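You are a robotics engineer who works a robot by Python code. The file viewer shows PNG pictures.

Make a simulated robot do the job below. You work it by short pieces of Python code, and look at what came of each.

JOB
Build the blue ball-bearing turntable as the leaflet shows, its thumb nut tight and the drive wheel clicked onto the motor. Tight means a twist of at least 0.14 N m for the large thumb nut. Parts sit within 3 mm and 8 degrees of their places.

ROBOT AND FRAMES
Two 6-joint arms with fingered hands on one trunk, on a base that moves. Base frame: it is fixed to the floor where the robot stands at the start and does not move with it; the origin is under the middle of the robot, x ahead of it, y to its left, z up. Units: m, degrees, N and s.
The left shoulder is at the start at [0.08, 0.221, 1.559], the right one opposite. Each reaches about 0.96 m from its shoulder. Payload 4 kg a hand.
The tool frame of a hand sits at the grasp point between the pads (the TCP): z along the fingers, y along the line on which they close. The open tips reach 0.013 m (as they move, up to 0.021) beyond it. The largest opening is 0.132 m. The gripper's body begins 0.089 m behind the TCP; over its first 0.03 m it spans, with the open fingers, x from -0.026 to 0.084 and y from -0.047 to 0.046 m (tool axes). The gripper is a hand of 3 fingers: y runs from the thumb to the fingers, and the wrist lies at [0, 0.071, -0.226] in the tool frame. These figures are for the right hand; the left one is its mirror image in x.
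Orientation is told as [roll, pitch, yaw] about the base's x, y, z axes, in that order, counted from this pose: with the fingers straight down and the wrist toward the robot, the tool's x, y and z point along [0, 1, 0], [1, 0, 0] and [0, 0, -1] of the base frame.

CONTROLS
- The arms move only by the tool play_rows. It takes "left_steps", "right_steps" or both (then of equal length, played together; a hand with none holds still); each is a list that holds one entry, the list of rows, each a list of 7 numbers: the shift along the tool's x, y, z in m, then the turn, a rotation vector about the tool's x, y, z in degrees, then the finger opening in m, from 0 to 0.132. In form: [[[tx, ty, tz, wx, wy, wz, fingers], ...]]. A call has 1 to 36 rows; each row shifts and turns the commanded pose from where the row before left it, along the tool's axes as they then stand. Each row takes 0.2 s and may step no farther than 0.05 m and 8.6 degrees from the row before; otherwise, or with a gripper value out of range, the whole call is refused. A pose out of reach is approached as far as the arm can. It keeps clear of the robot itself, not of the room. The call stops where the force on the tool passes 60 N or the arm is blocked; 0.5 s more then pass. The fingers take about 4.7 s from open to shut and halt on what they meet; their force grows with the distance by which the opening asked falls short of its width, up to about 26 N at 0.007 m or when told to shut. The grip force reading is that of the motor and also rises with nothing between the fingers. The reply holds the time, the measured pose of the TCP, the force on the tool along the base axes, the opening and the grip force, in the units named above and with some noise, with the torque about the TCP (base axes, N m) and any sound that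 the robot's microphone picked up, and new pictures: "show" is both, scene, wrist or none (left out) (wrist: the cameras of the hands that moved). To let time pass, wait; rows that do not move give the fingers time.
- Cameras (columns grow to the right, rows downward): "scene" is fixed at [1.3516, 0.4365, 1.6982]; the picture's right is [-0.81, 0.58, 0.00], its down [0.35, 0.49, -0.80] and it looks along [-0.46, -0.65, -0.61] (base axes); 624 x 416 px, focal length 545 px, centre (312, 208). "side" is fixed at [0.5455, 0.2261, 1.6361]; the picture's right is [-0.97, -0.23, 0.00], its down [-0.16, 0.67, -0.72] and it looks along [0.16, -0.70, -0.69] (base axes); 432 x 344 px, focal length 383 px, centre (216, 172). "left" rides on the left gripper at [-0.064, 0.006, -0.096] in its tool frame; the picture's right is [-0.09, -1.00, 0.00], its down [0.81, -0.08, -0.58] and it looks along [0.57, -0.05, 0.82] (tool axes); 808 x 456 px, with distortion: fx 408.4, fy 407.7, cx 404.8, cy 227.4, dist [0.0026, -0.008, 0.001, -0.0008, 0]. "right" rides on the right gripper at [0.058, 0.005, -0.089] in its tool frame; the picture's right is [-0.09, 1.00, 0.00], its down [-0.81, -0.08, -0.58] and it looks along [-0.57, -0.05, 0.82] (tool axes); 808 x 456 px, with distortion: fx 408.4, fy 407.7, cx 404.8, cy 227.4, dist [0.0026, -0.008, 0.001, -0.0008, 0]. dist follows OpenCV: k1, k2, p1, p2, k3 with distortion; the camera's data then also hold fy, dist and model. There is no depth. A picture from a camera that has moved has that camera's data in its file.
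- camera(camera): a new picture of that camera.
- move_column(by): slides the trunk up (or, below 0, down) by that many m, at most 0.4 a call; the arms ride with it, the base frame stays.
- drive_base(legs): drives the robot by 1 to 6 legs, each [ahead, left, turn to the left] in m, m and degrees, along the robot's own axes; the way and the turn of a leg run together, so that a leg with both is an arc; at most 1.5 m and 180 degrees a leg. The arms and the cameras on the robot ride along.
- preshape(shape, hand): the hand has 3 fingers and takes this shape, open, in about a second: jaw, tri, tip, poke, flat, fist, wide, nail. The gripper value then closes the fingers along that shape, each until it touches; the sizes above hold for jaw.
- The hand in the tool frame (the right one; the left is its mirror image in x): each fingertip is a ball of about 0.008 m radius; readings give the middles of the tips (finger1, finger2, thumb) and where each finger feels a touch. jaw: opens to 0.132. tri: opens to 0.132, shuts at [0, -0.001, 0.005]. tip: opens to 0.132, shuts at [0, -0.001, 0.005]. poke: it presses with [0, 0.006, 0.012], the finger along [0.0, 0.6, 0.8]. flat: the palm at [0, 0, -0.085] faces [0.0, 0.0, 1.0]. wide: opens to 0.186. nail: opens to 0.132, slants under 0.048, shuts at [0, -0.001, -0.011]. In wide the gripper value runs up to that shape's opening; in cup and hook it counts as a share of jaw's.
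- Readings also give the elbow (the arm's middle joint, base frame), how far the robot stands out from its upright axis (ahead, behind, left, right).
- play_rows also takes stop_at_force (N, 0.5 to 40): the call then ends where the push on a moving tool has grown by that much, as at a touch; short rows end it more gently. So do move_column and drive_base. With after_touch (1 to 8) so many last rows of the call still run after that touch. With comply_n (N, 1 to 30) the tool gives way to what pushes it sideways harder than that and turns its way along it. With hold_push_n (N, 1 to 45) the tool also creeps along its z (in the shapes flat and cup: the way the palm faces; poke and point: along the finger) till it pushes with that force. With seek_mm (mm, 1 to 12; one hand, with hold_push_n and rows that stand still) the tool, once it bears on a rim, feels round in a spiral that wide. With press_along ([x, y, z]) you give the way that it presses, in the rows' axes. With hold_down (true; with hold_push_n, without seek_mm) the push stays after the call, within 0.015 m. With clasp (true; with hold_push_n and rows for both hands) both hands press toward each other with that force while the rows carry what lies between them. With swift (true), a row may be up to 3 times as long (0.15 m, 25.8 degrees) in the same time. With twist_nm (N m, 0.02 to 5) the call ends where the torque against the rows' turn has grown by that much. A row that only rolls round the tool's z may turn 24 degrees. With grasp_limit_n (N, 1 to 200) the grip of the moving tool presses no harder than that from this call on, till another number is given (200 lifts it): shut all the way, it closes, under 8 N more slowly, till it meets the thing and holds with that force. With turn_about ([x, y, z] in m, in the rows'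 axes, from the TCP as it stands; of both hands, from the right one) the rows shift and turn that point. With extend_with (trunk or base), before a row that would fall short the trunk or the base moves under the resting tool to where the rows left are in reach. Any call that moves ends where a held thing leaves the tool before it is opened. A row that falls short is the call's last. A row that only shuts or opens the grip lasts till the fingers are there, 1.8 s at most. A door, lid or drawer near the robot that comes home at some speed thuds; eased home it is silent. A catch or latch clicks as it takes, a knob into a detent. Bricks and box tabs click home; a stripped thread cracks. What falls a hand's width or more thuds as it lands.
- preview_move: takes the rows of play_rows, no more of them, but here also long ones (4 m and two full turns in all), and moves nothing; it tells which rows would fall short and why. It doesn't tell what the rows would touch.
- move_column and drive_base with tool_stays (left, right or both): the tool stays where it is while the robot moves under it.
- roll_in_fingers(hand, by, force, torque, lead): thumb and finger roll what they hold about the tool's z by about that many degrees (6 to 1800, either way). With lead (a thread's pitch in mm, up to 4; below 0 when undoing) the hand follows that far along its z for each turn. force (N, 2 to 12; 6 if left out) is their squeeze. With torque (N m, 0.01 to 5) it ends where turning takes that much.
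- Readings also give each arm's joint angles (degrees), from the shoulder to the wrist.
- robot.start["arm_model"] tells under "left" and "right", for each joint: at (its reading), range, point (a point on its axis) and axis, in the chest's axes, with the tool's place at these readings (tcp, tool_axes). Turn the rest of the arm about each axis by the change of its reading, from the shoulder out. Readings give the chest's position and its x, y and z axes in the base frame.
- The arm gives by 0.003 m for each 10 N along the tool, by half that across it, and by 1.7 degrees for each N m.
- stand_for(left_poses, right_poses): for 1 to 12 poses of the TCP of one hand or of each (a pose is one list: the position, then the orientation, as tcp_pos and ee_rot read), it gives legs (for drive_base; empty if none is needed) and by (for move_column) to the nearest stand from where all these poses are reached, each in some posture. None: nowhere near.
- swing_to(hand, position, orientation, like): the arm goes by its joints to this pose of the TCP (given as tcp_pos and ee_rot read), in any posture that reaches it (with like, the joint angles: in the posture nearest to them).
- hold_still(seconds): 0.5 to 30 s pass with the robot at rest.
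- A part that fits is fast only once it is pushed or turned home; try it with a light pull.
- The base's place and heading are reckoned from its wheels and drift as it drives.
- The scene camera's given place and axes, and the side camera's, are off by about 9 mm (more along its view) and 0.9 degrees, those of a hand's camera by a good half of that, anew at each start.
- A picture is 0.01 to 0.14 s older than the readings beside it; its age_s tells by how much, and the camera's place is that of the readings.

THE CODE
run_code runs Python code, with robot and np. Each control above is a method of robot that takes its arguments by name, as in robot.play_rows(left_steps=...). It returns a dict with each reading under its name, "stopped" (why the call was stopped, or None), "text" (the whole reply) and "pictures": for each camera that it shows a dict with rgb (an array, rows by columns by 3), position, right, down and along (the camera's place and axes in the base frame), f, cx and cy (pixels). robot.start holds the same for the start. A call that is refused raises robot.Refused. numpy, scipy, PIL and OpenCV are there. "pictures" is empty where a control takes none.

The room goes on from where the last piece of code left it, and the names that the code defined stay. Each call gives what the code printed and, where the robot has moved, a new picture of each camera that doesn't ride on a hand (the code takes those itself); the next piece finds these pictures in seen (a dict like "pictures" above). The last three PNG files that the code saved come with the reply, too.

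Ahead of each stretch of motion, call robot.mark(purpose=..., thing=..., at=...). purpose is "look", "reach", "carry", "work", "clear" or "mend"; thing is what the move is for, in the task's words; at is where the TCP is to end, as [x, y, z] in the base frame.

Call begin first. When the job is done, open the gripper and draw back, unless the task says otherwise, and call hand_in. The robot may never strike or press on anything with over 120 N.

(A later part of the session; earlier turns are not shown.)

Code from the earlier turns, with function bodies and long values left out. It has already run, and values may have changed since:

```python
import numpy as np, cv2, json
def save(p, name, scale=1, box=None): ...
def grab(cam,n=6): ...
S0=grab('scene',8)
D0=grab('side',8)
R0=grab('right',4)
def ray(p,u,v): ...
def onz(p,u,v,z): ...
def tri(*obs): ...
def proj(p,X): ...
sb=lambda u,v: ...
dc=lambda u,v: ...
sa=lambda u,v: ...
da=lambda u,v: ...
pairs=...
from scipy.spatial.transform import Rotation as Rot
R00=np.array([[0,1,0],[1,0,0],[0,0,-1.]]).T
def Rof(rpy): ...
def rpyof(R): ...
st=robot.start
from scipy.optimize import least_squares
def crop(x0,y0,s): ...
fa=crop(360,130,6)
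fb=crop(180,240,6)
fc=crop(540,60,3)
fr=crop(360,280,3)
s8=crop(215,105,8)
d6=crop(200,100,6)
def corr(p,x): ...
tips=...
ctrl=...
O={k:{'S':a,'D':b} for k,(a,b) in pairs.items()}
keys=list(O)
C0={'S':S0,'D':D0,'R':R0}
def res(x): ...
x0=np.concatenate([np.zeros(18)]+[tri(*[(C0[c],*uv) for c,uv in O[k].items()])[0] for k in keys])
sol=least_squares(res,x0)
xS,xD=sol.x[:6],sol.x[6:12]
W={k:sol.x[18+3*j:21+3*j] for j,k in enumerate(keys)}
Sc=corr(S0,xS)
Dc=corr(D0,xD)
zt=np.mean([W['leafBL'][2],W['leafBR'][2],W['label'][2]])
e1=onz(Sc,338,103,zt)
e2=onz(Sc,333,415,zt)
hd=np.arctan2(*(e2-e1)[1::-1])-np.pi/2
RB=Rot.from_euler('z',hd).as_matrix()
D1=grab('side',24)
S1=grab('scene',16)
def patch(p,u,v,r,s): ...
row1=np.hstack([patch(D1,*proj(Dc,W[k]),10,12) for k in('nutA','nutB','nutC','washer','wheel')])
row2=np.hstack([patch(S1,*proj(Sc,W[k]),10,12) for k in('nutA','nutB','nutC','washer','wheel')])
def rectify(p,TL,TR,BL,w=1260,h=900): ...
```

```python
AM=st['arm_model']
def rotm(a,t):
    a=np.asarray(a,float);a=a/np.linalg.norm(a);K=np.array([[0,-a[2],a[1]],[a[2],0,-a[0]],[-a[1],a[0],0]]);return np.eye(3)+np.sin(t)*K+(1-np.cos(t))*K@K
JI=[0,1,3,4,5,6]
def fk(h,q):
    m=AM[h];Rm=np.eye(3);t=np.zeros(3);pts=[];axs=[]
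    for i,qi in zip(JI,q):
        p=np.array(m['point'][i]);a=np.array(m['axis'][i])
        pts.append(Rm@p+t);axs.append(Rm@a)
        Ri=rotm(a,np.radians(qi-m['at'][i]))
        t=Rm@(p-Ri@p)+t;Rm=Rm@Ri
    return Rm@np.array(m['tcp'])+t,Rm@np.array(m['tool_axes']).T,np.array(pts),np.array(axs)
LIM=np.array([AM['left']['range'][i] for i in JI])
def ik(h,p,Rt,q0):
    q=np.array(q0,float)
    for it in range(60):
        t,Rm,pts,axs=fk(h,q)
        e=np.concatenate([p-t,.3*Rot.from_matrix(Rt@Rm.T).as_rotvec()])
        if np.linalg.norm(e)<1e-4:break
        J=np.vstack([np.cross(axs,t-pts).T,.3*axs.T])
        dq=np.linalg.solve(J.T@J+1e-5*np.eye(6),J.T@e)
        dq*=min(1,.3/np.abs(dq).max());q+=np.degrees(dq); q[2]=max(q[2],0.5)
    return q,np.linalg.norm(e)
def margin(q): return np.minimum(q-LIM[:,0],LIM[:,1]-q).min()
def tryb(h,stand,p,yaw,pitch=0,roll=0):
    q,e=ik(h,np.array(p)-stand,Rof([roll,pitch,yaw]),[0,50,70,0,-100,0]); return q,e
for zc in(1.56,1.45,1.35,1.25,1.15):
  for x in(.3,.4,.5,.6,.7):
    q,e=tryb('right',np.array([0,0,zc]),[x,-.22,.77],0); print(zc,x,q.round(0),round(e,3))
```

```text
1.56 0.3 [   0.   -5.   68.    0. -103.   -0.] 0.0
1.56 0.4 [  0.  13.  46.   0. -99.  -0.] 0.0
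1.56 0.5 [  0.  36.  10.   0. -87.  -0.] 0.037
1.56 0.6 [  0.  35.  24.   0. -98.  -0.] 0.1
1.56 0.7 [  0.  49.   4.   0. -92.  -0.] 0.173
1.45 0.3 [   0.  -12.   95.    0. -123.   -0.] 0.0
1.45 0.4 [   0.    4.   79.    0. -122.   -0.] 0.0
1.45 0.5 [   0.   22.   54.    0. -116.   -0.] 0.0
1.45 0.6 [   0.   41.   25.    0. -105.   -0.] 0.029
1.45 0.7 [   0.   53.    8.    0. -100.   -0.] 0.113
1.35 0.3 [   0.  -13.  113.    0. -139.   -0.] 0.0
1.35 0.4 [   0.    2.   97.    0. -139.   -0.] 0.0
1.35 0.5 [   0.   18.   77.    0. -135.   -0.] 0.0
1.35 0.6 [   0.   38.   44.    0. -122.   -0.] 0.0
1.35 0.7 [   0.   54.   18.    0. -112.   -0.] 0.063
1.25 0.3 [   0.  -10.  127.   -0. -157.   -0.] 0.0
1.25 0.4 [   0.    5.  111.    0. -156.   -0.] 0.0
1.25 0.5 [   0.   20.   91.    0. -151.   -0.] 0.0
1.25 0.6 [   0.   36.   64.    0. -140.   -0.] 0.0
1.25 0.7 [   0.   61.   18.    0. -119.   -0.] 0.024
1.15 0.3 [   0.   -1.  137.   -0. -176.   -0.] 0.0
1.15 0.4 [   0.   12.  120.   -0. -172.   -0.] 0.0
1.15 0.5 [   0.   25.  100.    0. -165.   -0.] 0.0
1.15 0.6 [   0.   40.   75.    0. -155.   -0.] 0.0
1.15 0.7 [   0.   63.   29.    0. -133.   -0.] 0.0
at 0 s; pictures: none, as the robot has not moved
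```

```python
for zc in(1.5,1.42,1.35,1.28,1.2):
  print('zc',zc)
  for x in(.3,.4,.5,.6,.7,.75,.8):
    s='';q=np.array([0,30,70,0,-110,0.]); q90=None
    for yaw in range(0,181,15):
        q,e=ik('right',np.array([x,-.22,.77-zc]),Rof([0,0,yaw]),q)
        s+=('%5d'%margin(q)) if e<1e-3 else '    .'
        if yaw==90:q90=q.round(0)
        if e>1e-3: q[2]=40
    print(' ',x,s,q90)
```

```text
zc 1.5
  0.3     0    1    3    7   12   19   27   36   42   40   38   30   -8 [-17. -18.  91. -38. -88. -66.]
  0.4     2    2    5    9   14   21   29   38   48   54   47   23   -8 [-12.  -4.  78. -39. -86. -71.]
  0.5    12   13   14   16   20   26   33   42   51   61   44   21   -8 [ -9.  13.  58. -40. -81. -71.]
  0.6     .    .    .    .    .    .    .   18   33   40   45   23   -8 [ -8.  43.   6. -44. -64. -57.]
  0.7     .    .    .    .    .    .    .    .    .    .    .    .    . [ -6.  48.   6. -39. -65. -64.]
  0.75     .    .    .    .    .    .    .    .    .    .    .    .    . [ -6.  51.   6. -37. -66. -67.]
  0.8     .    .    .    .    .    .    .    .    .    .    .    .    . [ -6.  53.   6. -35. -66. -69.]
zc 1.42
  0.3   -12  -11   -9   -4    1    8   17   26   36   34   33   23   -8 [-17. -22. 107. -38. -98. -74.]
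  0.4   -12  -11   -8   -3    2    9   18   28   38   44   38   17   -8 [-12.  -7.  95. -39. -97. -79.]
  0.5    -7   -6   -3    0    6   13   21   30   40   49   35   15   -8 [ -9.   8.  78. -39. -93. -80.]
  0.6     .    .    .   16   18   22   29   37   45   54   36   15   -8 [ -8.  27.  51. -40. -86. -77.]
  0.7     .    .    .    .    .    .    .    .    .   21   32   20   -8 [ -6.  47.  18. -39. -75. -70.]
  0.75     .    .    .    .    .    .    .    .    .    .    .    .    . [ -6.  55.   6. -38. -70. -68.]
  0.8     .    .    .    .    .    .    .    .    .    .    .    .    . [ -6.  57.   6. -36. -71. -71.]
zc 1.35
  0.3   -24  -23  -20  -14   -8    0    8   18   23   21   20   18   -8 [ -17.  -23.  120.  -40. -107.  -81.]
  0.4   -24  -23  -19  -14   -7    0    9   19   29   32   30   13   -8 [ -12.   -8.  107.  -41. -105.  -87.]
  0.5   -19  -18  -15  -10   -3    4   12   21   30   39   30   12   -8 [  -9.    7.   91.  -40. -102.  -88.]
  0.6    -7   -6   -4    0    4   11   18   27   35   43   30   12   -8 [ -8.  24.  68. -40. -96. -85.]
  0.7     .    .    .    .    .    .    .   33   43   49   34   14   -8 [ -6.  54.  13. -41. -77. -70.]
  0.75     .    .    .    .    .    .    .    .    .   12   29   17   -8 [ -6.  54.  18. -38. -79. -74.]
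  0.8     .    .    .    .    .    .    .    .    .    .    .    .    . [ -6.  61.   6. -37. -75. -73.]
zc 1.28
  0.3   -36  -35  -31  -25  -18   -9    0    8   12   10    9    8   -8 [ -17.  -21.  131.  -43. -116.  -90.]
  0.4   -35  -34  -30  -23  -16   -8    0   10   19   21   20   10   -8 [ -12.   -6.  117.  -43. -114.  -96.]
  0.5   -30  -29  -25  -19  -12   -4    4   12   21   29   25    9   -8 [  -9.    9.  101.  -43. -111.  -96.]
  0.6   -20  -19  -16  -11   -5    2   10   18   26   34   25    9   -8 [  -8.   24.   79.  -41. -105.  -93.]
  0.7     .    .    .    .    .   16   21   28   35   42   28   10   -8 [ -6.  44.  45. -40. -94. -85.]
  0.75     .    .    .    .    .    .    .   17   35   44   31   12   -8 [ -6.  62.  10. -40. -80. -75.]
  0.8     .    .    .    .    .    .    .    .    .    .    .   16   -8 [ -6.  66.   6. -38. -79. -75.]
zc 1.2
  0.3   -51  -48  -43  -36  -28  -20  -11   -2    1    0   -2   -3   -8 [ -17.  -16.  141.  -50. -127. -103.]
  0.4   -49  -46  -41  -33  -25  -17   -9    0    8   12   10    7   -8 [ -12.   -1.  127.  -49. -124. -107.]
  0.5   -43  -41  -36  -29  -21  -13   -4    3   11   18   20    6   -8 [  -9.   13.  109.  -47. -120. -106.]
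  0.6   -32  -31  -27  -21  -14   -6    1    9   16   23   21    6   -8 [  -8.   27.   88.  -44. -114. -101.]
  0.7     .    .   -5   -5   -1    4   11   18   25   32   23    8   -8 [  -6.   44.   59.  -41. -104.  -93.]
  0.75     .    .    .    .    .    .   20   26   32   38   25    9   -8 [ -6.  57.  33. -40. -94. -86.]
  0.8     .    .    .    .    .    .    .    .    .   32   29   11   -8 [ -6.  66.  18. -38. -88. -82.]
at 0 s; pictures: none, as the robot has not moved
```

```python
from scipy.spatial.transform import Slerp
LAST=dict(st)
def upd(r):
    global LAST
    if 'left_tcp_pos' in r: LAST=r
    return r
def Rb(yaw,pitch=0,roll=0): # bench-frame orientation; pitch/roll about bench axes, applied after yaw
    return Rot.from_euler('zyx',[yaw,pitch,roll],degrees=True).as_matrix()@R00
def pose(h,r=None):
    r=r or LAST
    return RB.T@np.array(r[h+'_tcp_pos']),RB.T@Rof(r[h+'_ee_rot'])
def dense(p0,R0_,g0,wps,rad=.03):
    # wps: list of (p,R,g); rounded polyline
    Ps=[np.array(p0,float)]+[np.array(w[0],float) for w in wps]
    Rs=[R0_];Gs=[g0]
    for w in wps: Rs.append(Rs[-1] if w[1] is None else w[1]);Gs.append(Gs[-1] if w[2] is None else w[2])
    n=len(wps);ts=np.linspace(0,n,400*n+1)
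    Ls=[max(np.linalg.norm(Ps[i+1]-Ps[i]),1e-6) for i in range(n)]
    X=np.stack([np.interp(ts,range(n+1),np.array(Ps)[:,k]) for k in range(3)],1)
    for i in range(1,n):
        d=min(rad,.5*Ls[i-1],.5*Ls[i]);a=d/Ls[i-1];b=d/Ls[i]
        A=Ps[i]+(Ps[i-1]-Ps[i])*a;B=Ps[i]+(Ps[i+1]-Ps[i])*b
        m=(ts>=i-a)&(ts<=i+b);s=np.interp(ts[m],[i-a,i,i+b],[0,.5,1])[:,None]
        X[m]=(1-s)**2*A+2*s*(1-s)*Ps[i]+s*s*B
    Q=Slerp(range(n+1),Rot.from_matrix(Rs))(ts);G=np.interp(ts,range(n+1),Gs)
    return X,Q,G
def sample(X,Q,G,vmax=.035,wmax=8.,n=None,ramp=3):
    c=np.maximum(np.linalg.norm(np.diff(X,axis=0),axis=1)/vmax,np.degrees((Q[:-1].inv()*Q[1:]).magnitude())/wmax)+1e-9
    C=np.concatenate([[0],np.cumsum(c)])
    if n is None: n=int(np.ceil(C[-1]+ramp))
    k=np.arange(n)+.5;w=np.minimum(1,np.minimum(k,n-k)/ramp);s=np.concatenate([[0],np.cumsum(w)])/w.sum()*C[-1]
    s=np.clip(s,0,C[-1])
    return np.stack([np.interp(s,C,X[:,k]) for k in range(3)],1),Slerp(C,Q)(s),np.interp(s,C,G)
def torows(X,Q,G):
    return [[*map(float,Q[i].inv().apply(X[i+1]-X[i])),*map(float,np.degrees((Q[i].inv()*Q[i+1]).as_rotvec())),float(np.clip(G[i+1],0,.132))] for i in range(len(X)-1)]
GR={'left':.132,'right':.132}
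def plan(h,wps,rad=.03,start=None,**kw):
    p,Rm=start or pose(h)
    return torows(*sample(*dense(p,Rm,GR[h],wps,rad),**kw))
def show(h,r=None):
    r=r or LAST;p,Rm=pose(h,r)
    print(h,'t',r['time'],'stop:',r['stopped'],'| p',p,'rpy',rpyof(Rm).round(1),'F',(RB.T@np.array(r[h+'_force'])).round(1),'T',(RB.T@np.array(r[h+'_ft_torque'])).round(2),'w',r[h+'_gripper_width'],'gf',r[h+'_grasp_force'],'q',r[h+'_joint angles'],'zc',r['chest position'][2])
    ex={k:v for k,v in r.items() if k not in st}
    if ex: print('   ',ex)
def play(h,rows,**kw):
    r=upd(robot.play_rows(**{h+'_steps':[rows]},**kw));GR[h]=rows[-1][6];show(h,r);return r
# previews: robot-relative poses, shifted up for the present trunk height
U0,V0,ZC=.56,0.,1.44
def rel(p,yaw,pitch=0): return RB.T@np.array([p[0]-U0,p[1]-V0,p[2]+1.559-ZC]),RB.T@Rb(yaw,pitch)
tests=[('right','cage',(.897,.029,.77),135),('right','cageup',(.897,.029,.87),135),('right','base',(.9,-.195,.87),90),('right','base',(.9,-.195,.79),60),('right','base',(.9,-.195,.79),150),('right','tray',(1.09,-.26,.77),90),('right','washer',(1.263,-.105,.76),135),('right','motor',(.98,-.47,.77),90),('right','seat',(.9,-.28,.78),90),
('left','platter',(.947,.469,.77),-90),('left','wheel',(1.142,.458,.76),-90),('left','base',(.9,-.195,.86),-150),('left','base',(.9,-.195,.80),-120),('left','seat',(.9,-.27,.79),-150)]
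for h,n,p,y in tests:
    sg=1 if h=='right' else -1
    q,e=ik(h,np.array(p)-[U0,V0,ZC],Rb(y),[0,20,80,-40*sg,-90,-90*sg]) 
    p1,R1=rel(p,y);p0,R0_=pose(h)
    sf=robot.stand_for(**{h+'_poses':[[*map(float,RB@p1),*map(float,rpyof(RB@R1))]]})
    print(h,n,y,q.round(0),round(e,3),round(margin(q)),sf['text'][:150])
for z in (.25,.3,.35): print(onz(Sc,545,303,z),onz(Sc,617,351,z),onz(Sc,577,388,z))
```

```text
right cage 135 [-55.  -1.  86. -39. -92. -79.] 0.0 23 legs: []
by: 0.0
right cageup 135 [ -55.   -2.  104.  -41. -105.  -90.] 0.0 10 legs: []
by: 0.0
right base 90 [ -20.  -15.  116.  -40. -111.  -82.] 0.0 4 legs: []
by: 0.0
right base 60 [ -16.  -10.   98.  -30. -116.  -51.] 0.0 -1 legs: [[0.0, 0.075, 0.0]]
by: 0.0
right base 150 [ -16.  -25.  110.  -33.  -59. -123.] 0.0 37 legs: []
by: 0.0
right tray 90 [ -4.  13.  68. -40. -86. -81.] 0.0 29 legs: []
by: -0.1
right washer 135 [-16.  47.  11. -46. -47. -92.] 0.044 9 legs: [[0.0, 0.0, 15.0]]
by: -0.3
right motor 90 [  28.    2.   82.  -38.  -68. -108.] 0.0 47 legs: []
by: -0.1
right seat 90 [ -2. -17. 102. -40. -88. -85.] 0.0 27 legs: []
by: 0.0
left platter -90 [ 30.  -3.  87. -37. -67. 250.] 0.0 -78 legs: []
by: 0.0
left wheel -90 [ 18.  31.  39. -43. -63. 270.] 0.0 -98 legs: [[0.075, 0.0, 0.0]]
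by: -0.1
left base -150 [-66.  18.  77. -40. -97. 271.] 0.0 -99 legs: [[0.0, -0.075, 0.0]]
by: 0.0
left base -120 [ -64.   26.   54.  -33. -103.  303.] 0.0 -131 legs: [[0.0, -0.15, 0.0]]
by: 0.0
left seat -150 [-69.  37.  34. -40. -81. 289.] 0.0 -117 legs: [[0.075, -0.075, 0.0]]
by: -0.1
[-0.0705 -0.1304  0.25  ] [-0.0846  0.1299  0.25  ] [0.1412 0.1345 0.25  ]
[-0.0212 -0.1108  0.3   ] [-0.0349  0.1405  0.3   ] [0.1832 0.145  0.3   ]
[ 0.0281 -0.0912  0.35  ] [0.0149 0.1511 0.35  ] [0.2252 0.1554 0.35  ]
at 0 s; pictures: scene, side
```

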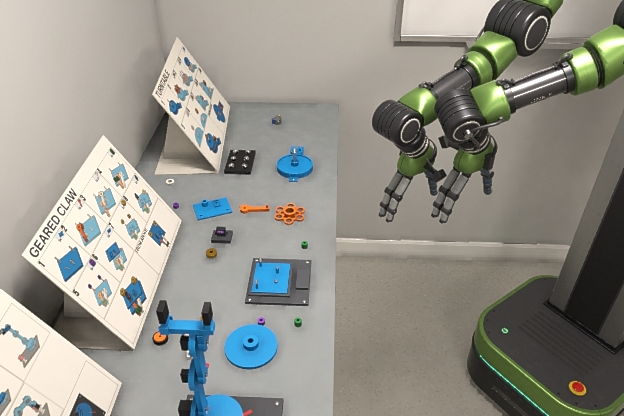

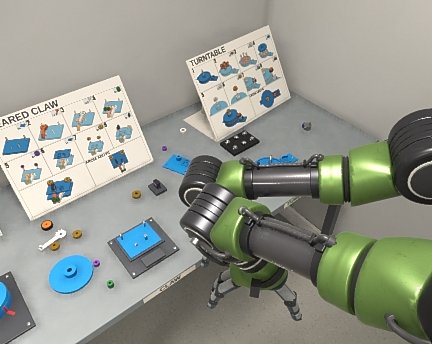

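```python
ZC=1.45
pr,Rr_=rel((.87,-.25,.94),100); pl,Rl_=rel((.92,.43,.94),-90)
rowsR=plan('right',[(pr,Rr_,.132)],n=21); rowsL=plan('left',[(pl,Rl_,.132)],n=21)
print(np.abs(np.array(rowsL)).max(0),np.abs(np.array(rowsR)).max(0))
print(robot.preview_move(left_steps=[rowsL],right_steps=[rowsR])['text'])
```

```text
[0.0285 0.0321 0.0032 0.0044 0.0044 5.     0.132 ] [0.016  0.0162 0.006  0.0048 0.0041 5.5556 0.132 ]
left hand would fall short: row 3, 4, 5, 6, 7, 8, 9, 10, 11, 12, 13, 14, 15, 16, 17, 18, 19, 20, 21 (row 3: joint 5 at its end (1 is at the shoulder); short by 0.026 m and 4.0 degrees; another posture of the arm reaches the last pose; with extend_with the robot looks for a place from which the rows are in reach)
right hand would fall short: row 2, 3, 4, 5, 6, 7, 8, 9, 10, 11, 12, 13, 14, 15, 16, 17, 18, 19, 21 (row 2: joint 5 at its end (1 is at the shoulder); short by 0.008 m and 2.0 degrees; another posture of the arm reaches the last pose; with extend_with the robot looks for a place from which the rows are in reach)
left fingertips at the last pose, as now bent (base frame): [[0.344, 0.36, 1.046], [0.368, 0.36, 1.046], [0.356, 0.509, 1.046]]
right fingertips at the last pose, as now bent (base frame): [[0.283, -0.178, 1.046], [0.307, -0.174, 1.046], [0.321, -0.323, 1.047]]
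at 0 s; pictures: scene, side
```

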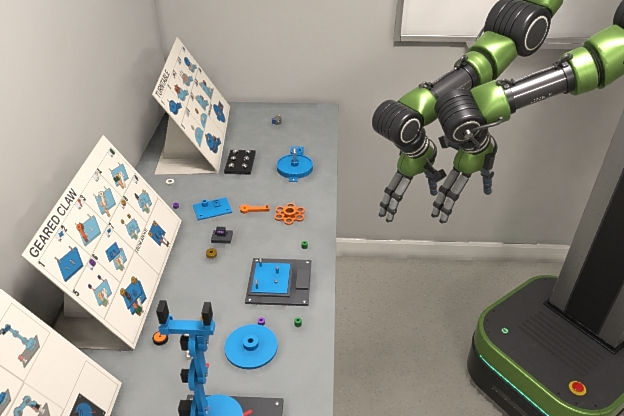

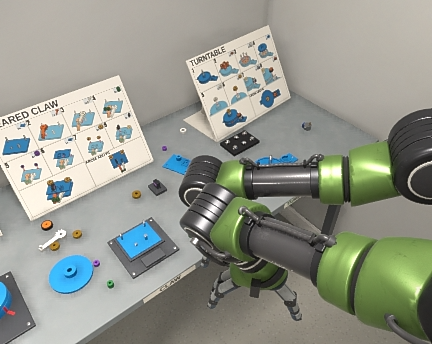

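```python
def chest(r=None):
    r=r or LAST
    A=np.array(r['chest axes']).T;U,_,Vt=np.linalg.svd(A)
    return RB.T@np.array(r['chest position']),RB.T@(U@Vt)
def qnow(h): return np.array(LAST[h+'_joint angles'])[JI]
def fkb(h,q):
    c,A=chest();t,Rm,pts,_=fk(h,q);return c+A@t,A@Rm,c+pts@A.T
def ikb(h,p,Rm,q0=None,dz=0):
    c,A=chest();return ik(h,A.T@(np.array(p)-c-[0,0,dz]),A.T@Rm,qnow(h) if q0 is None else q0)
def jpath(h,p1,R1,g,q1=None,warp=None):
    q0=qnow(h);q1,e=ikb(h,p1,R1,q1);print(h,q0,q1.round(0),e)
    s=np.linspace(0,1,101);sw=s if warp is None else warp(s)
    F=[fkb(h,q0+(q1-q0)*a) for a in sw]
    X=np.array([f[0] for f in F]);p0,R0_=pose(h)
    X=X+np.outer(1-sw,p0-X[0])+np.outer(sw,p1-X[-1])
    Q=Rot.from_matrix([f[1] for f in F]);d=(Rot.from_matrix(R0_)*Q[0].inv()).as_rotvec()
    Q=Rot.from_rotvec(np.outer(1-sw,d))*Q
    return X,Q,GR[h]+(g-GR[h])*s
def check(h,rows,dz=0):
    p,Rm=pose(h);q=qnow(h);out=[]
    for r in rows:
        p=p+Rm@np.array(r[:3]);Rm=Rm@Rot.from_rotvec(r[3:6],degrees=True).as_matrix()
        q,e=ikb(h,p,Rm,q,dz);out.append(round(margin(q)) if e<1e-3 else -99)
    print(h,len(rows),'margins',out,'end',p,rpyof(Rm).round(1),q.round(0))
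sR=sample(*jpath('right',pr,Rr_,.132,[-15,-20,120,-43,-110,-95]),n=22); sL=sample(*jpath('left',pl,Rl_,.132,[25,-10,120,-40,-90,-110]),n=22)
rowsR=torows(*sR);rowsL=torows(*sL)
for i in range(0,23,2):
    wr=sR[0][i]+sR[1][i].apply([0,.071,-.226]);wl=sL[0][i]+sL[1][i].apply([0,.071,-.226])
    print(RB@sR[0][i],RB@sL[0][i],np.linalg.norm(wr-wl).round(3))
print(np.abs(np.array(rowsL)).max(0),np.abs(np.array(rowsR)).max(0))
print(robot.preview_move(left_steps=[rowsL],right_steps=[rowsR])['text'])
```

```text
right [   0.    38.7   37.3    0.  -115.9    0. ] [ -10.  -23.  132.  -42. -105. -102.] 3.3417037853354793e-08
left [ -31.4   55.8   13.    20.1 -103.3   29.9] [  26.   -9.  120.  -35.  -91. -124.] 2.890181373352817e-05
[ 0.6003 -0.2219  0.9419] [ 0.5576 -0.1134  0.9911] 0.127
[ 0.5981 -0.219   0.937 ] [ 0.5772 -0.0991  0.9832] 0.139
[ 0.5879 -0.2112  0.9268] [ 0.6237 -0.0497  0.9671] 0.192
[ 0.5702 -0.2039  0.9213] [0.6541 0.0193 0.9587] 0.266
[ 0.5458 -0.1988  0.9215] [0.6575 0.0952 0.9582] 0.337
[ 0.5151 -0.1967  0.9276] [0.6376 0.1686 0.9627] 0.397
[ 0.479  -0.1985  0.9397] [0.6014 0.2353 0.9706] 0.445
[ 0.4382 -0.2049  0.9583] [0.5543 0.2943 0.9819] 0.481
[ 0.3956 -0.2158  0.9828] [0.4997 0.3454 0.9973] 0.509
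[ 0.3558 -0.2298  1.0106] [0.4397 0.3884 1.0172] 0.528
[ 0.3218 -0.2444  1.0384] [0.3816 0.4202 1.0397] 0.54
[ 0.31  -0.25   1.049] [0.36  0.43  1.049] 0.543
[0.038  0.0312 0.022  4.3768 3.3375 6.6483 0.132 ] [0.0183 0.0107 0.0161 1.9047 1.0369 5.7489 0.132 ]
every row is in reach
left fingertips at the last pose, as now bent (base frame): [[0.344, 0.36, 1.046], [0.368, 0.36, 1.046], [0.356, 0.509, 1.047]]
right fingertips at the last pose, as now bent (base frame): [[0.283, -0.178, 1.046], [0.307, -0.174, 1.046], [0.321, -0.323, 1.047]]
at 0 s; pictures: scene, side
```

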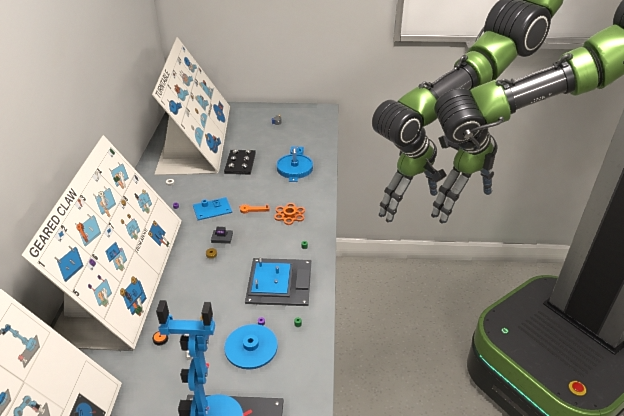

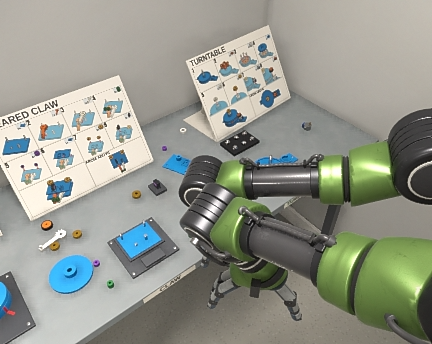

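```python
def mark(purpose,thing,p): robot.mark(purpose=purpose,thing=thing,at=[float(a) for a in RB@np.array(p)])
mark('reach','ball cage',(.87,-.25,1.05))
r=upd(robot.play_rows(left_steps=[rowsL],right_steps=[rowsR]));show('left');show('right')
if r['stopped'] is None and r['left_tcp_pos'][2]>1.02 and r['right_tcp_pos'][2]>1.02:
    r=upd(robot.drive_base(legs=[[0,0,-38.2],[.56,0,0]]));print(r['text']);show('left');show('right')
R1=grab('right',6);L1=grab('left',6)
save(R1,'a.png',2);save(L1,'b.png',2)
```

```text
left t 5.8 stop: None | p [0.0117 0.5586 1.0525] rpy [  0.1  -0.1 -51.4] F [-0.2  0.4 -0.7] T [-0.01 -0.02  0.05] w 0.1319 gf 0.0 q [27.0, -9.1, 0.0, 121.6, -34.9, -91.5, -124.3] zc 1.5581
    {"left joints allow a turn about the tool's z of": [40.0, -30.0], "right joints allow a turn about the tool's z of": [10.0, -60.0]}
right t 5.8 stop: None | p [ 0.3981 -0.0039  1.0511] rpy [ -0.3   0.1 138.2] F [0.7 0.4 0. ] T [ 0.01 -0.   -0.03] w 0.132 gf 0.1 q [-10.9, -23.8, 0.0, 132.9, -41.8, -105.0, -101.7] zc 1.5581
    {"left joints allow a turn about the tool's z of": [40.0, -30.0], "right joints allow a turn about the tool's z of": [10.0, -60.0]}
time: 11.3
left_tcp_pos: [0.999, -0.2298, 1.0522]
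left_ee_rot: [0.2, 0.0, -127.7]
left_force: [0.3, -0.7, -0.2]
left_ft_torque: [0.01, -0.02, 0.0]
left_gripper_width: 0.1319
left_grasp_force: 0.0
left_shape: jaw
left_fingertips: [[-0.0121, 0.0732, 0.0045], [0.0115, 0.0736, 0.0049], [0.0001, -0.0748, 0.0038]]
left_joint angles: [27.1, -9.1, 0.0, 121.6, -34.9, -91.4, -124.4]
left_elbow: [0.6285, -0.2243, 1.1822]
right_tcp_pos: [0.5412, -0.7383, 1.0514]
right_ee_rot: [0.0, 0.1, 62.0]
right_force: [0.5, 0.1, 0.7]
right_ft_torque: [0.0, 0.0, -0.02]
right_gripper_width: 0.132
right_grasp_force: 0.0
right_shape: jaw
right_fingertips: [[0.0123, 0.0743, 0.0047], [-0.0109, 0.074, 0.0053], [-0.0002, -0.0745, 0.0038]]
right_joint angles: [-10.8, -23.7, 0.0, 132.9, -41.9, -105.2, -102.0]
right_elbow: [0.2738, -0.5247, 1.2004]
trunk travel left (down, up): [-0.811, 0.029]
robot x, y, heading: [0.4565, -0.3541, -37.8]
stands out: [0.408, 0.29, 0.519, 0.336]
chest position: [0.4528, -0.3519, 1.5579]
chest axes: [[0.789, -0.6144, 0.0004], [0.6144, 0.789, -0.0002], [-0.0002, 0.0004, 1.0]]
left t 11.3 stop: None | p [0.9261 0.4395 1.0522] rpy [  0.2   0.  -89.4] F [ 0.7 -0.4 -0.2] T [ 0.02 -0.01  0.  ] w 0.1319 gf 0.0 q [27.1, -9.1, 0.0, 121.6, -34.9, -91.4, -124.4] zc 1.5579
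right t 11.3 stop: None | p [ 0.8825 -0.2433  1.0514] rpy [ -0.    0.1 100.3] F [0.3 0.4 0.7] T [ 0.    0.   -0.02] w 0.132 gf 0.0 q [-10.8, -23.7, 0.0, 132.9, -41.9, -105.2, -102.0] zc 1.5579
at 11 s; pictures: scene, side, a.png, b.png
```

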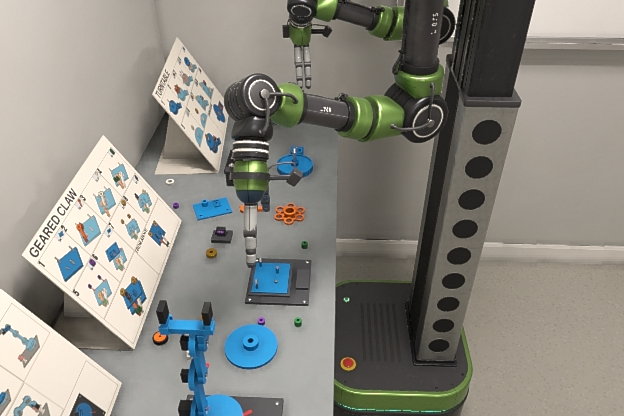

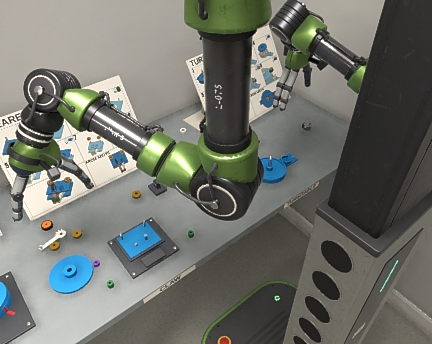

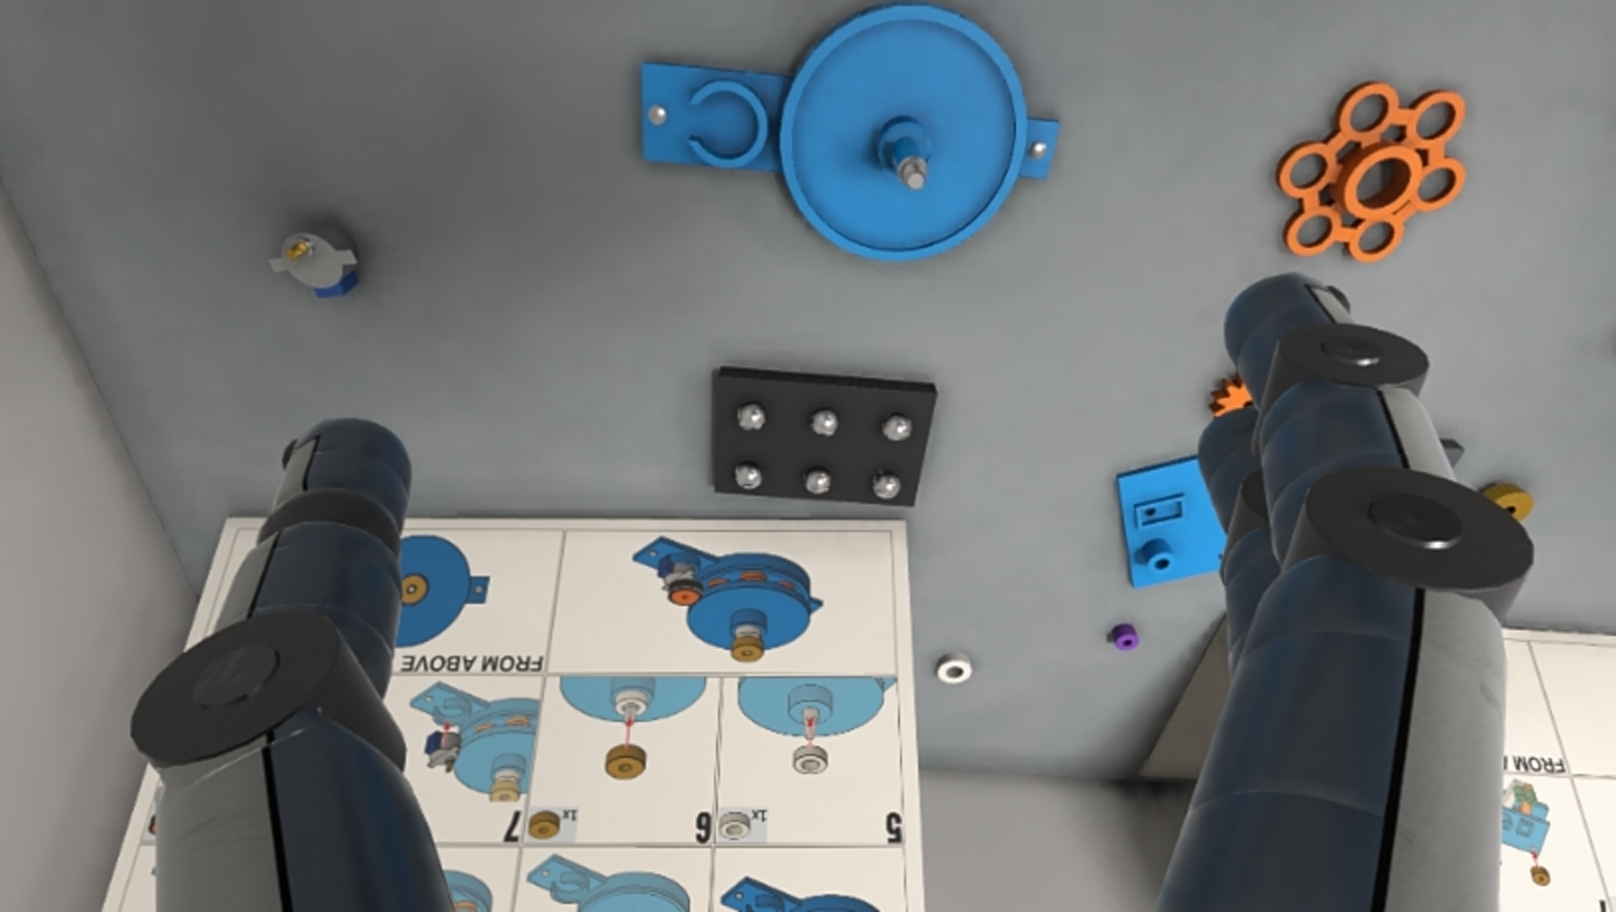

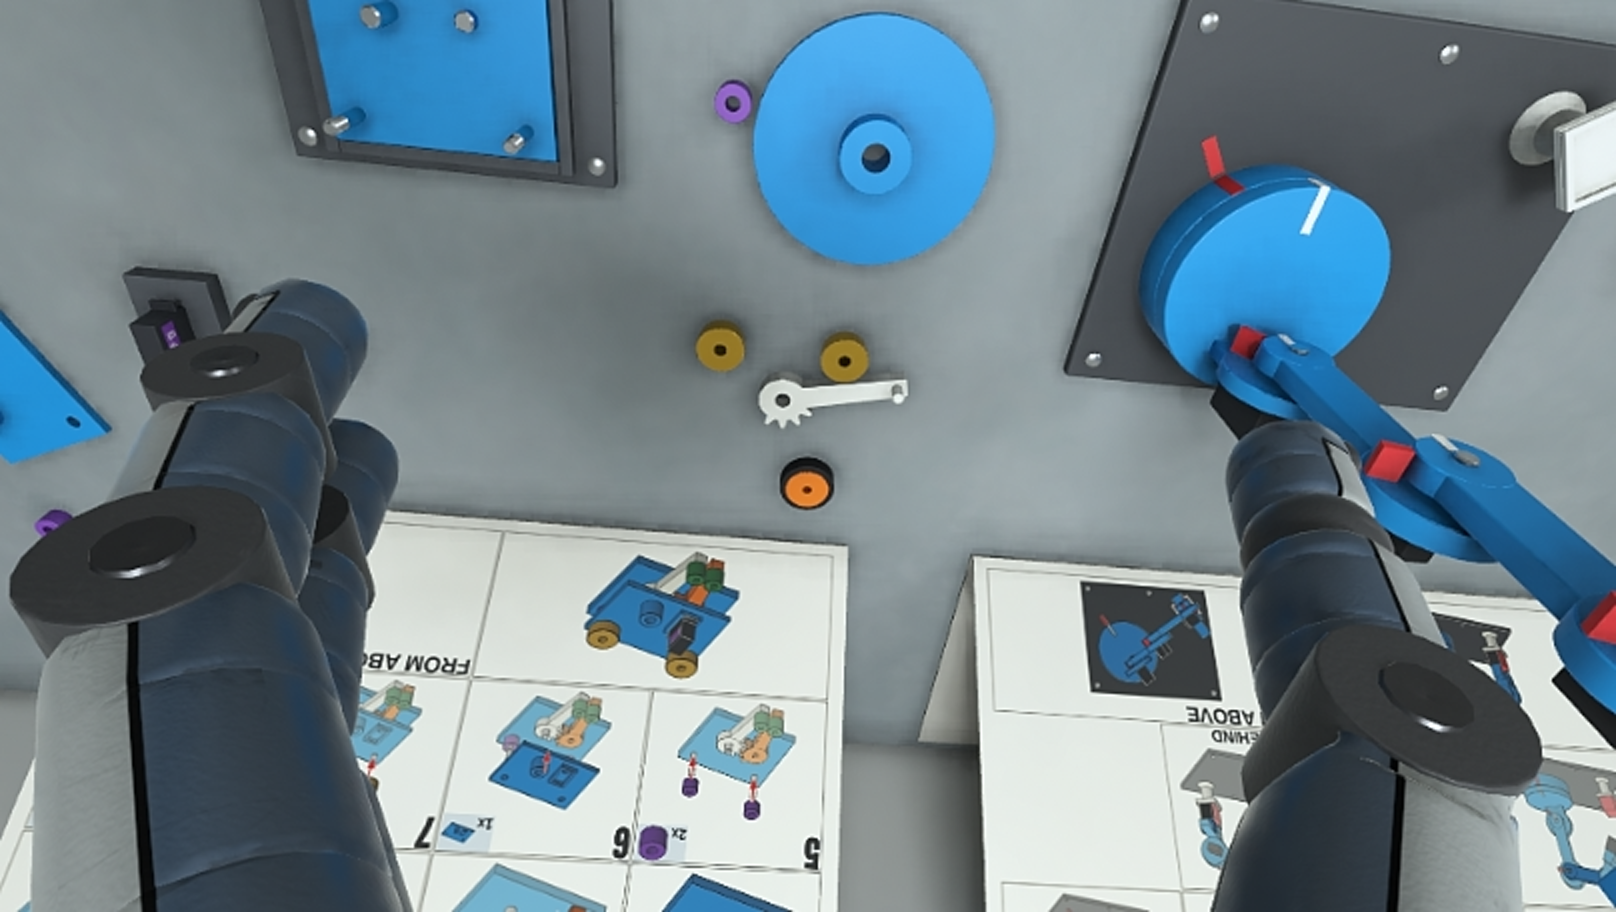

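```python
R1=grab('right',16);L1=grab('left',16); stR1=LAST
save(R1['rgb'][255:430,190:460][::-1,::-1],'a.png',5)
def sheet(items,r=30,s=7,cols=4,flip=False):
    ims=[]
    for p,u,v in items:
        im=patch(p,u,v,r,s); ims.append(im[::-1,::-1] if flip else im)
    while len(ims)%cols: ims.append(np.zeros_like(ims[0]))
    return np.vstack([np.hstack(ims[i:i+cols]) for i in range(0,len(ims),cols)])
save(sheet([(R1,157,130),(R1,358,60),(R1,453,76),(R1,477,334),(R1,752,252),(R1,690,90)],30,8,3),'b.png')
save(sheet([(L1,360,174),(L1,422,180),(L1,403,242),(L1,438,77),(L1,172,60),(L1,260,70)],30,8,3),'c.png')
```

```text
at 11 s; pictures: a.png, b.png, c.png
```

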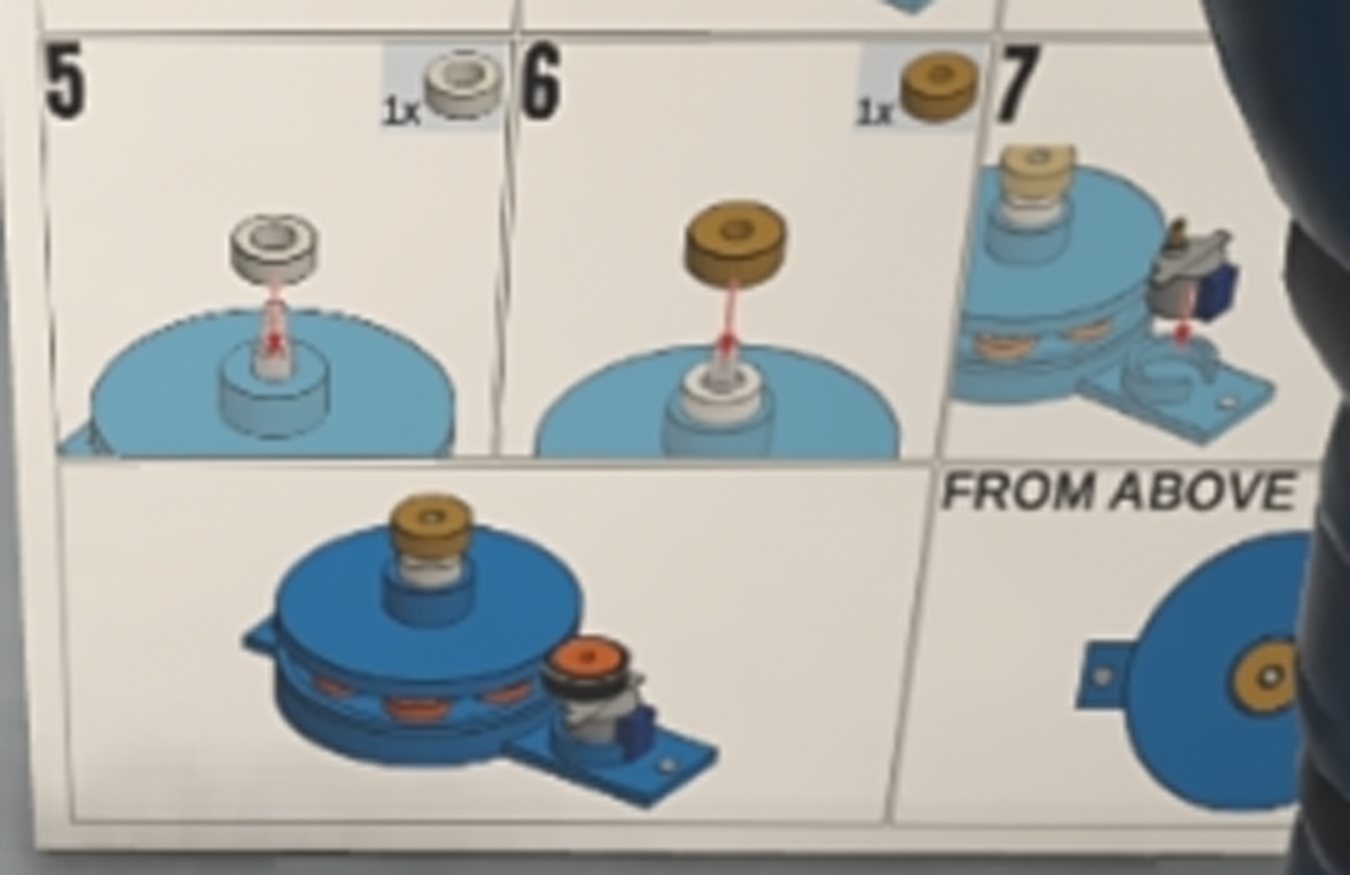

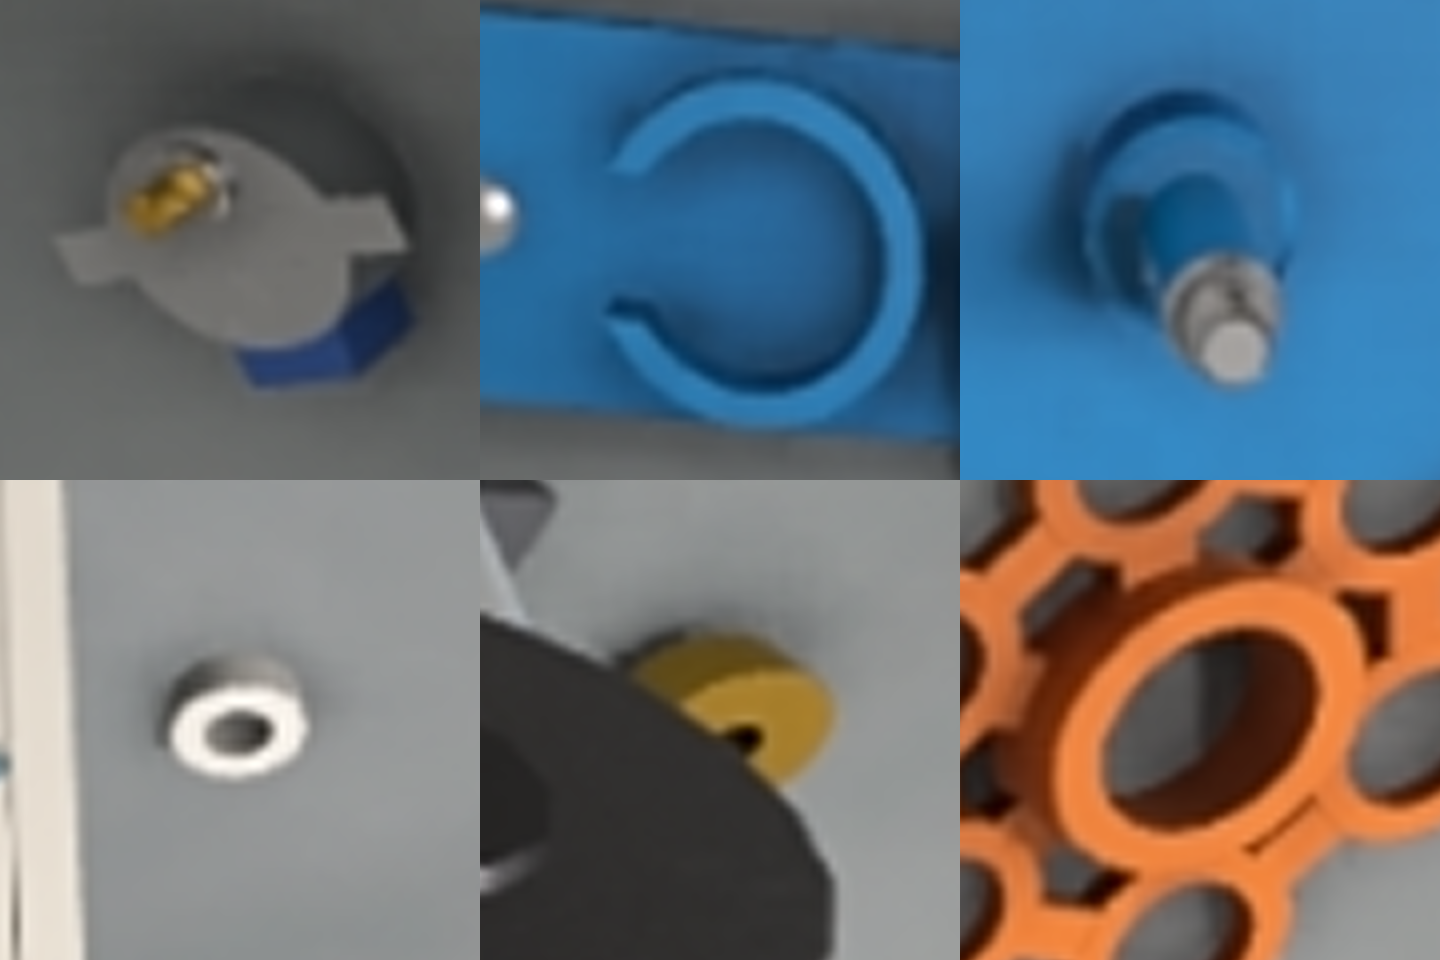

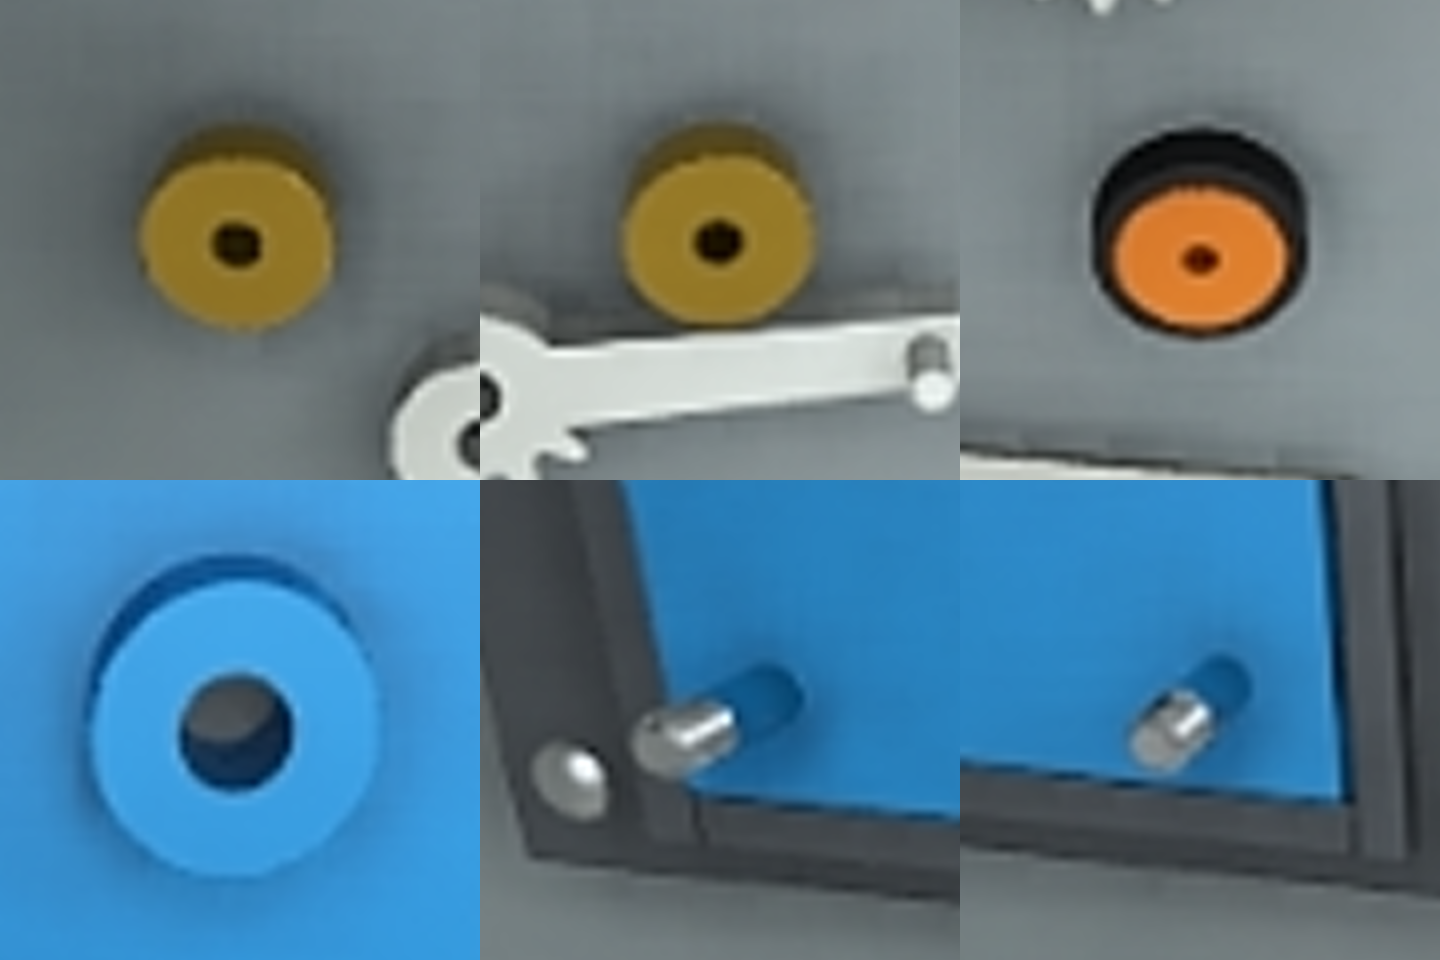

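```python
S2=grab('scene',6);D2=grab('side',6)
mark('reach','ball cage',(.88,-.243,.945))
r=upd(robot.move_column(by=-.105));show('left');show('right')
R2=grab('right',10);L2=grab('left',10)
ps=[robot.camera(camera='right')['pictures']['right'] for _ in range(4)]
for p in ps: print(p['position'],p['along'])
save(R2,'a.png',2);save(L2,'b.png',2)
```

```text
left t 13.3 stop: None | p [0.9266 0.439  0.9474] rpy [  0.1   0.  -89.4] F [-0.8  0.8 -0.6] T [0.   0.03 0.01] w 0.1319 gf 0.0 q [27.1, -9.0, 0.0, 121.7, -34.9, -91.5, -124.4] zc 1.4548
right t 13.3 stop: None | p [ 0.8848 -0.244   0.9459] rpy [  0.1   0.1 100.1] F [0.5 1.7 0. ] T [ 0.01 -0.02 -0.01] w 0.132 gf 0.0 q [-10.8, -23.7, 0.0, 132.9, -41.9, -105.2, -102.0] zc 1.4548
[ 0.4957 -0.7069  1.0335] [ 0.4775 -0.3165 -0.8197]
[ 0.4957 -0.7069  1.0335] [ 0.4775 -0.3165 -0.8197]
[ 0.4957 -0.7069  1.0335] [ 0.4775 -0.3165 -0.8197]
[ 0.4957 -0.7069  1.0335] [ 0.4775 -0.3165 -0.8197]
at 13 s; pictures: scene, side, a.png, b.png
```

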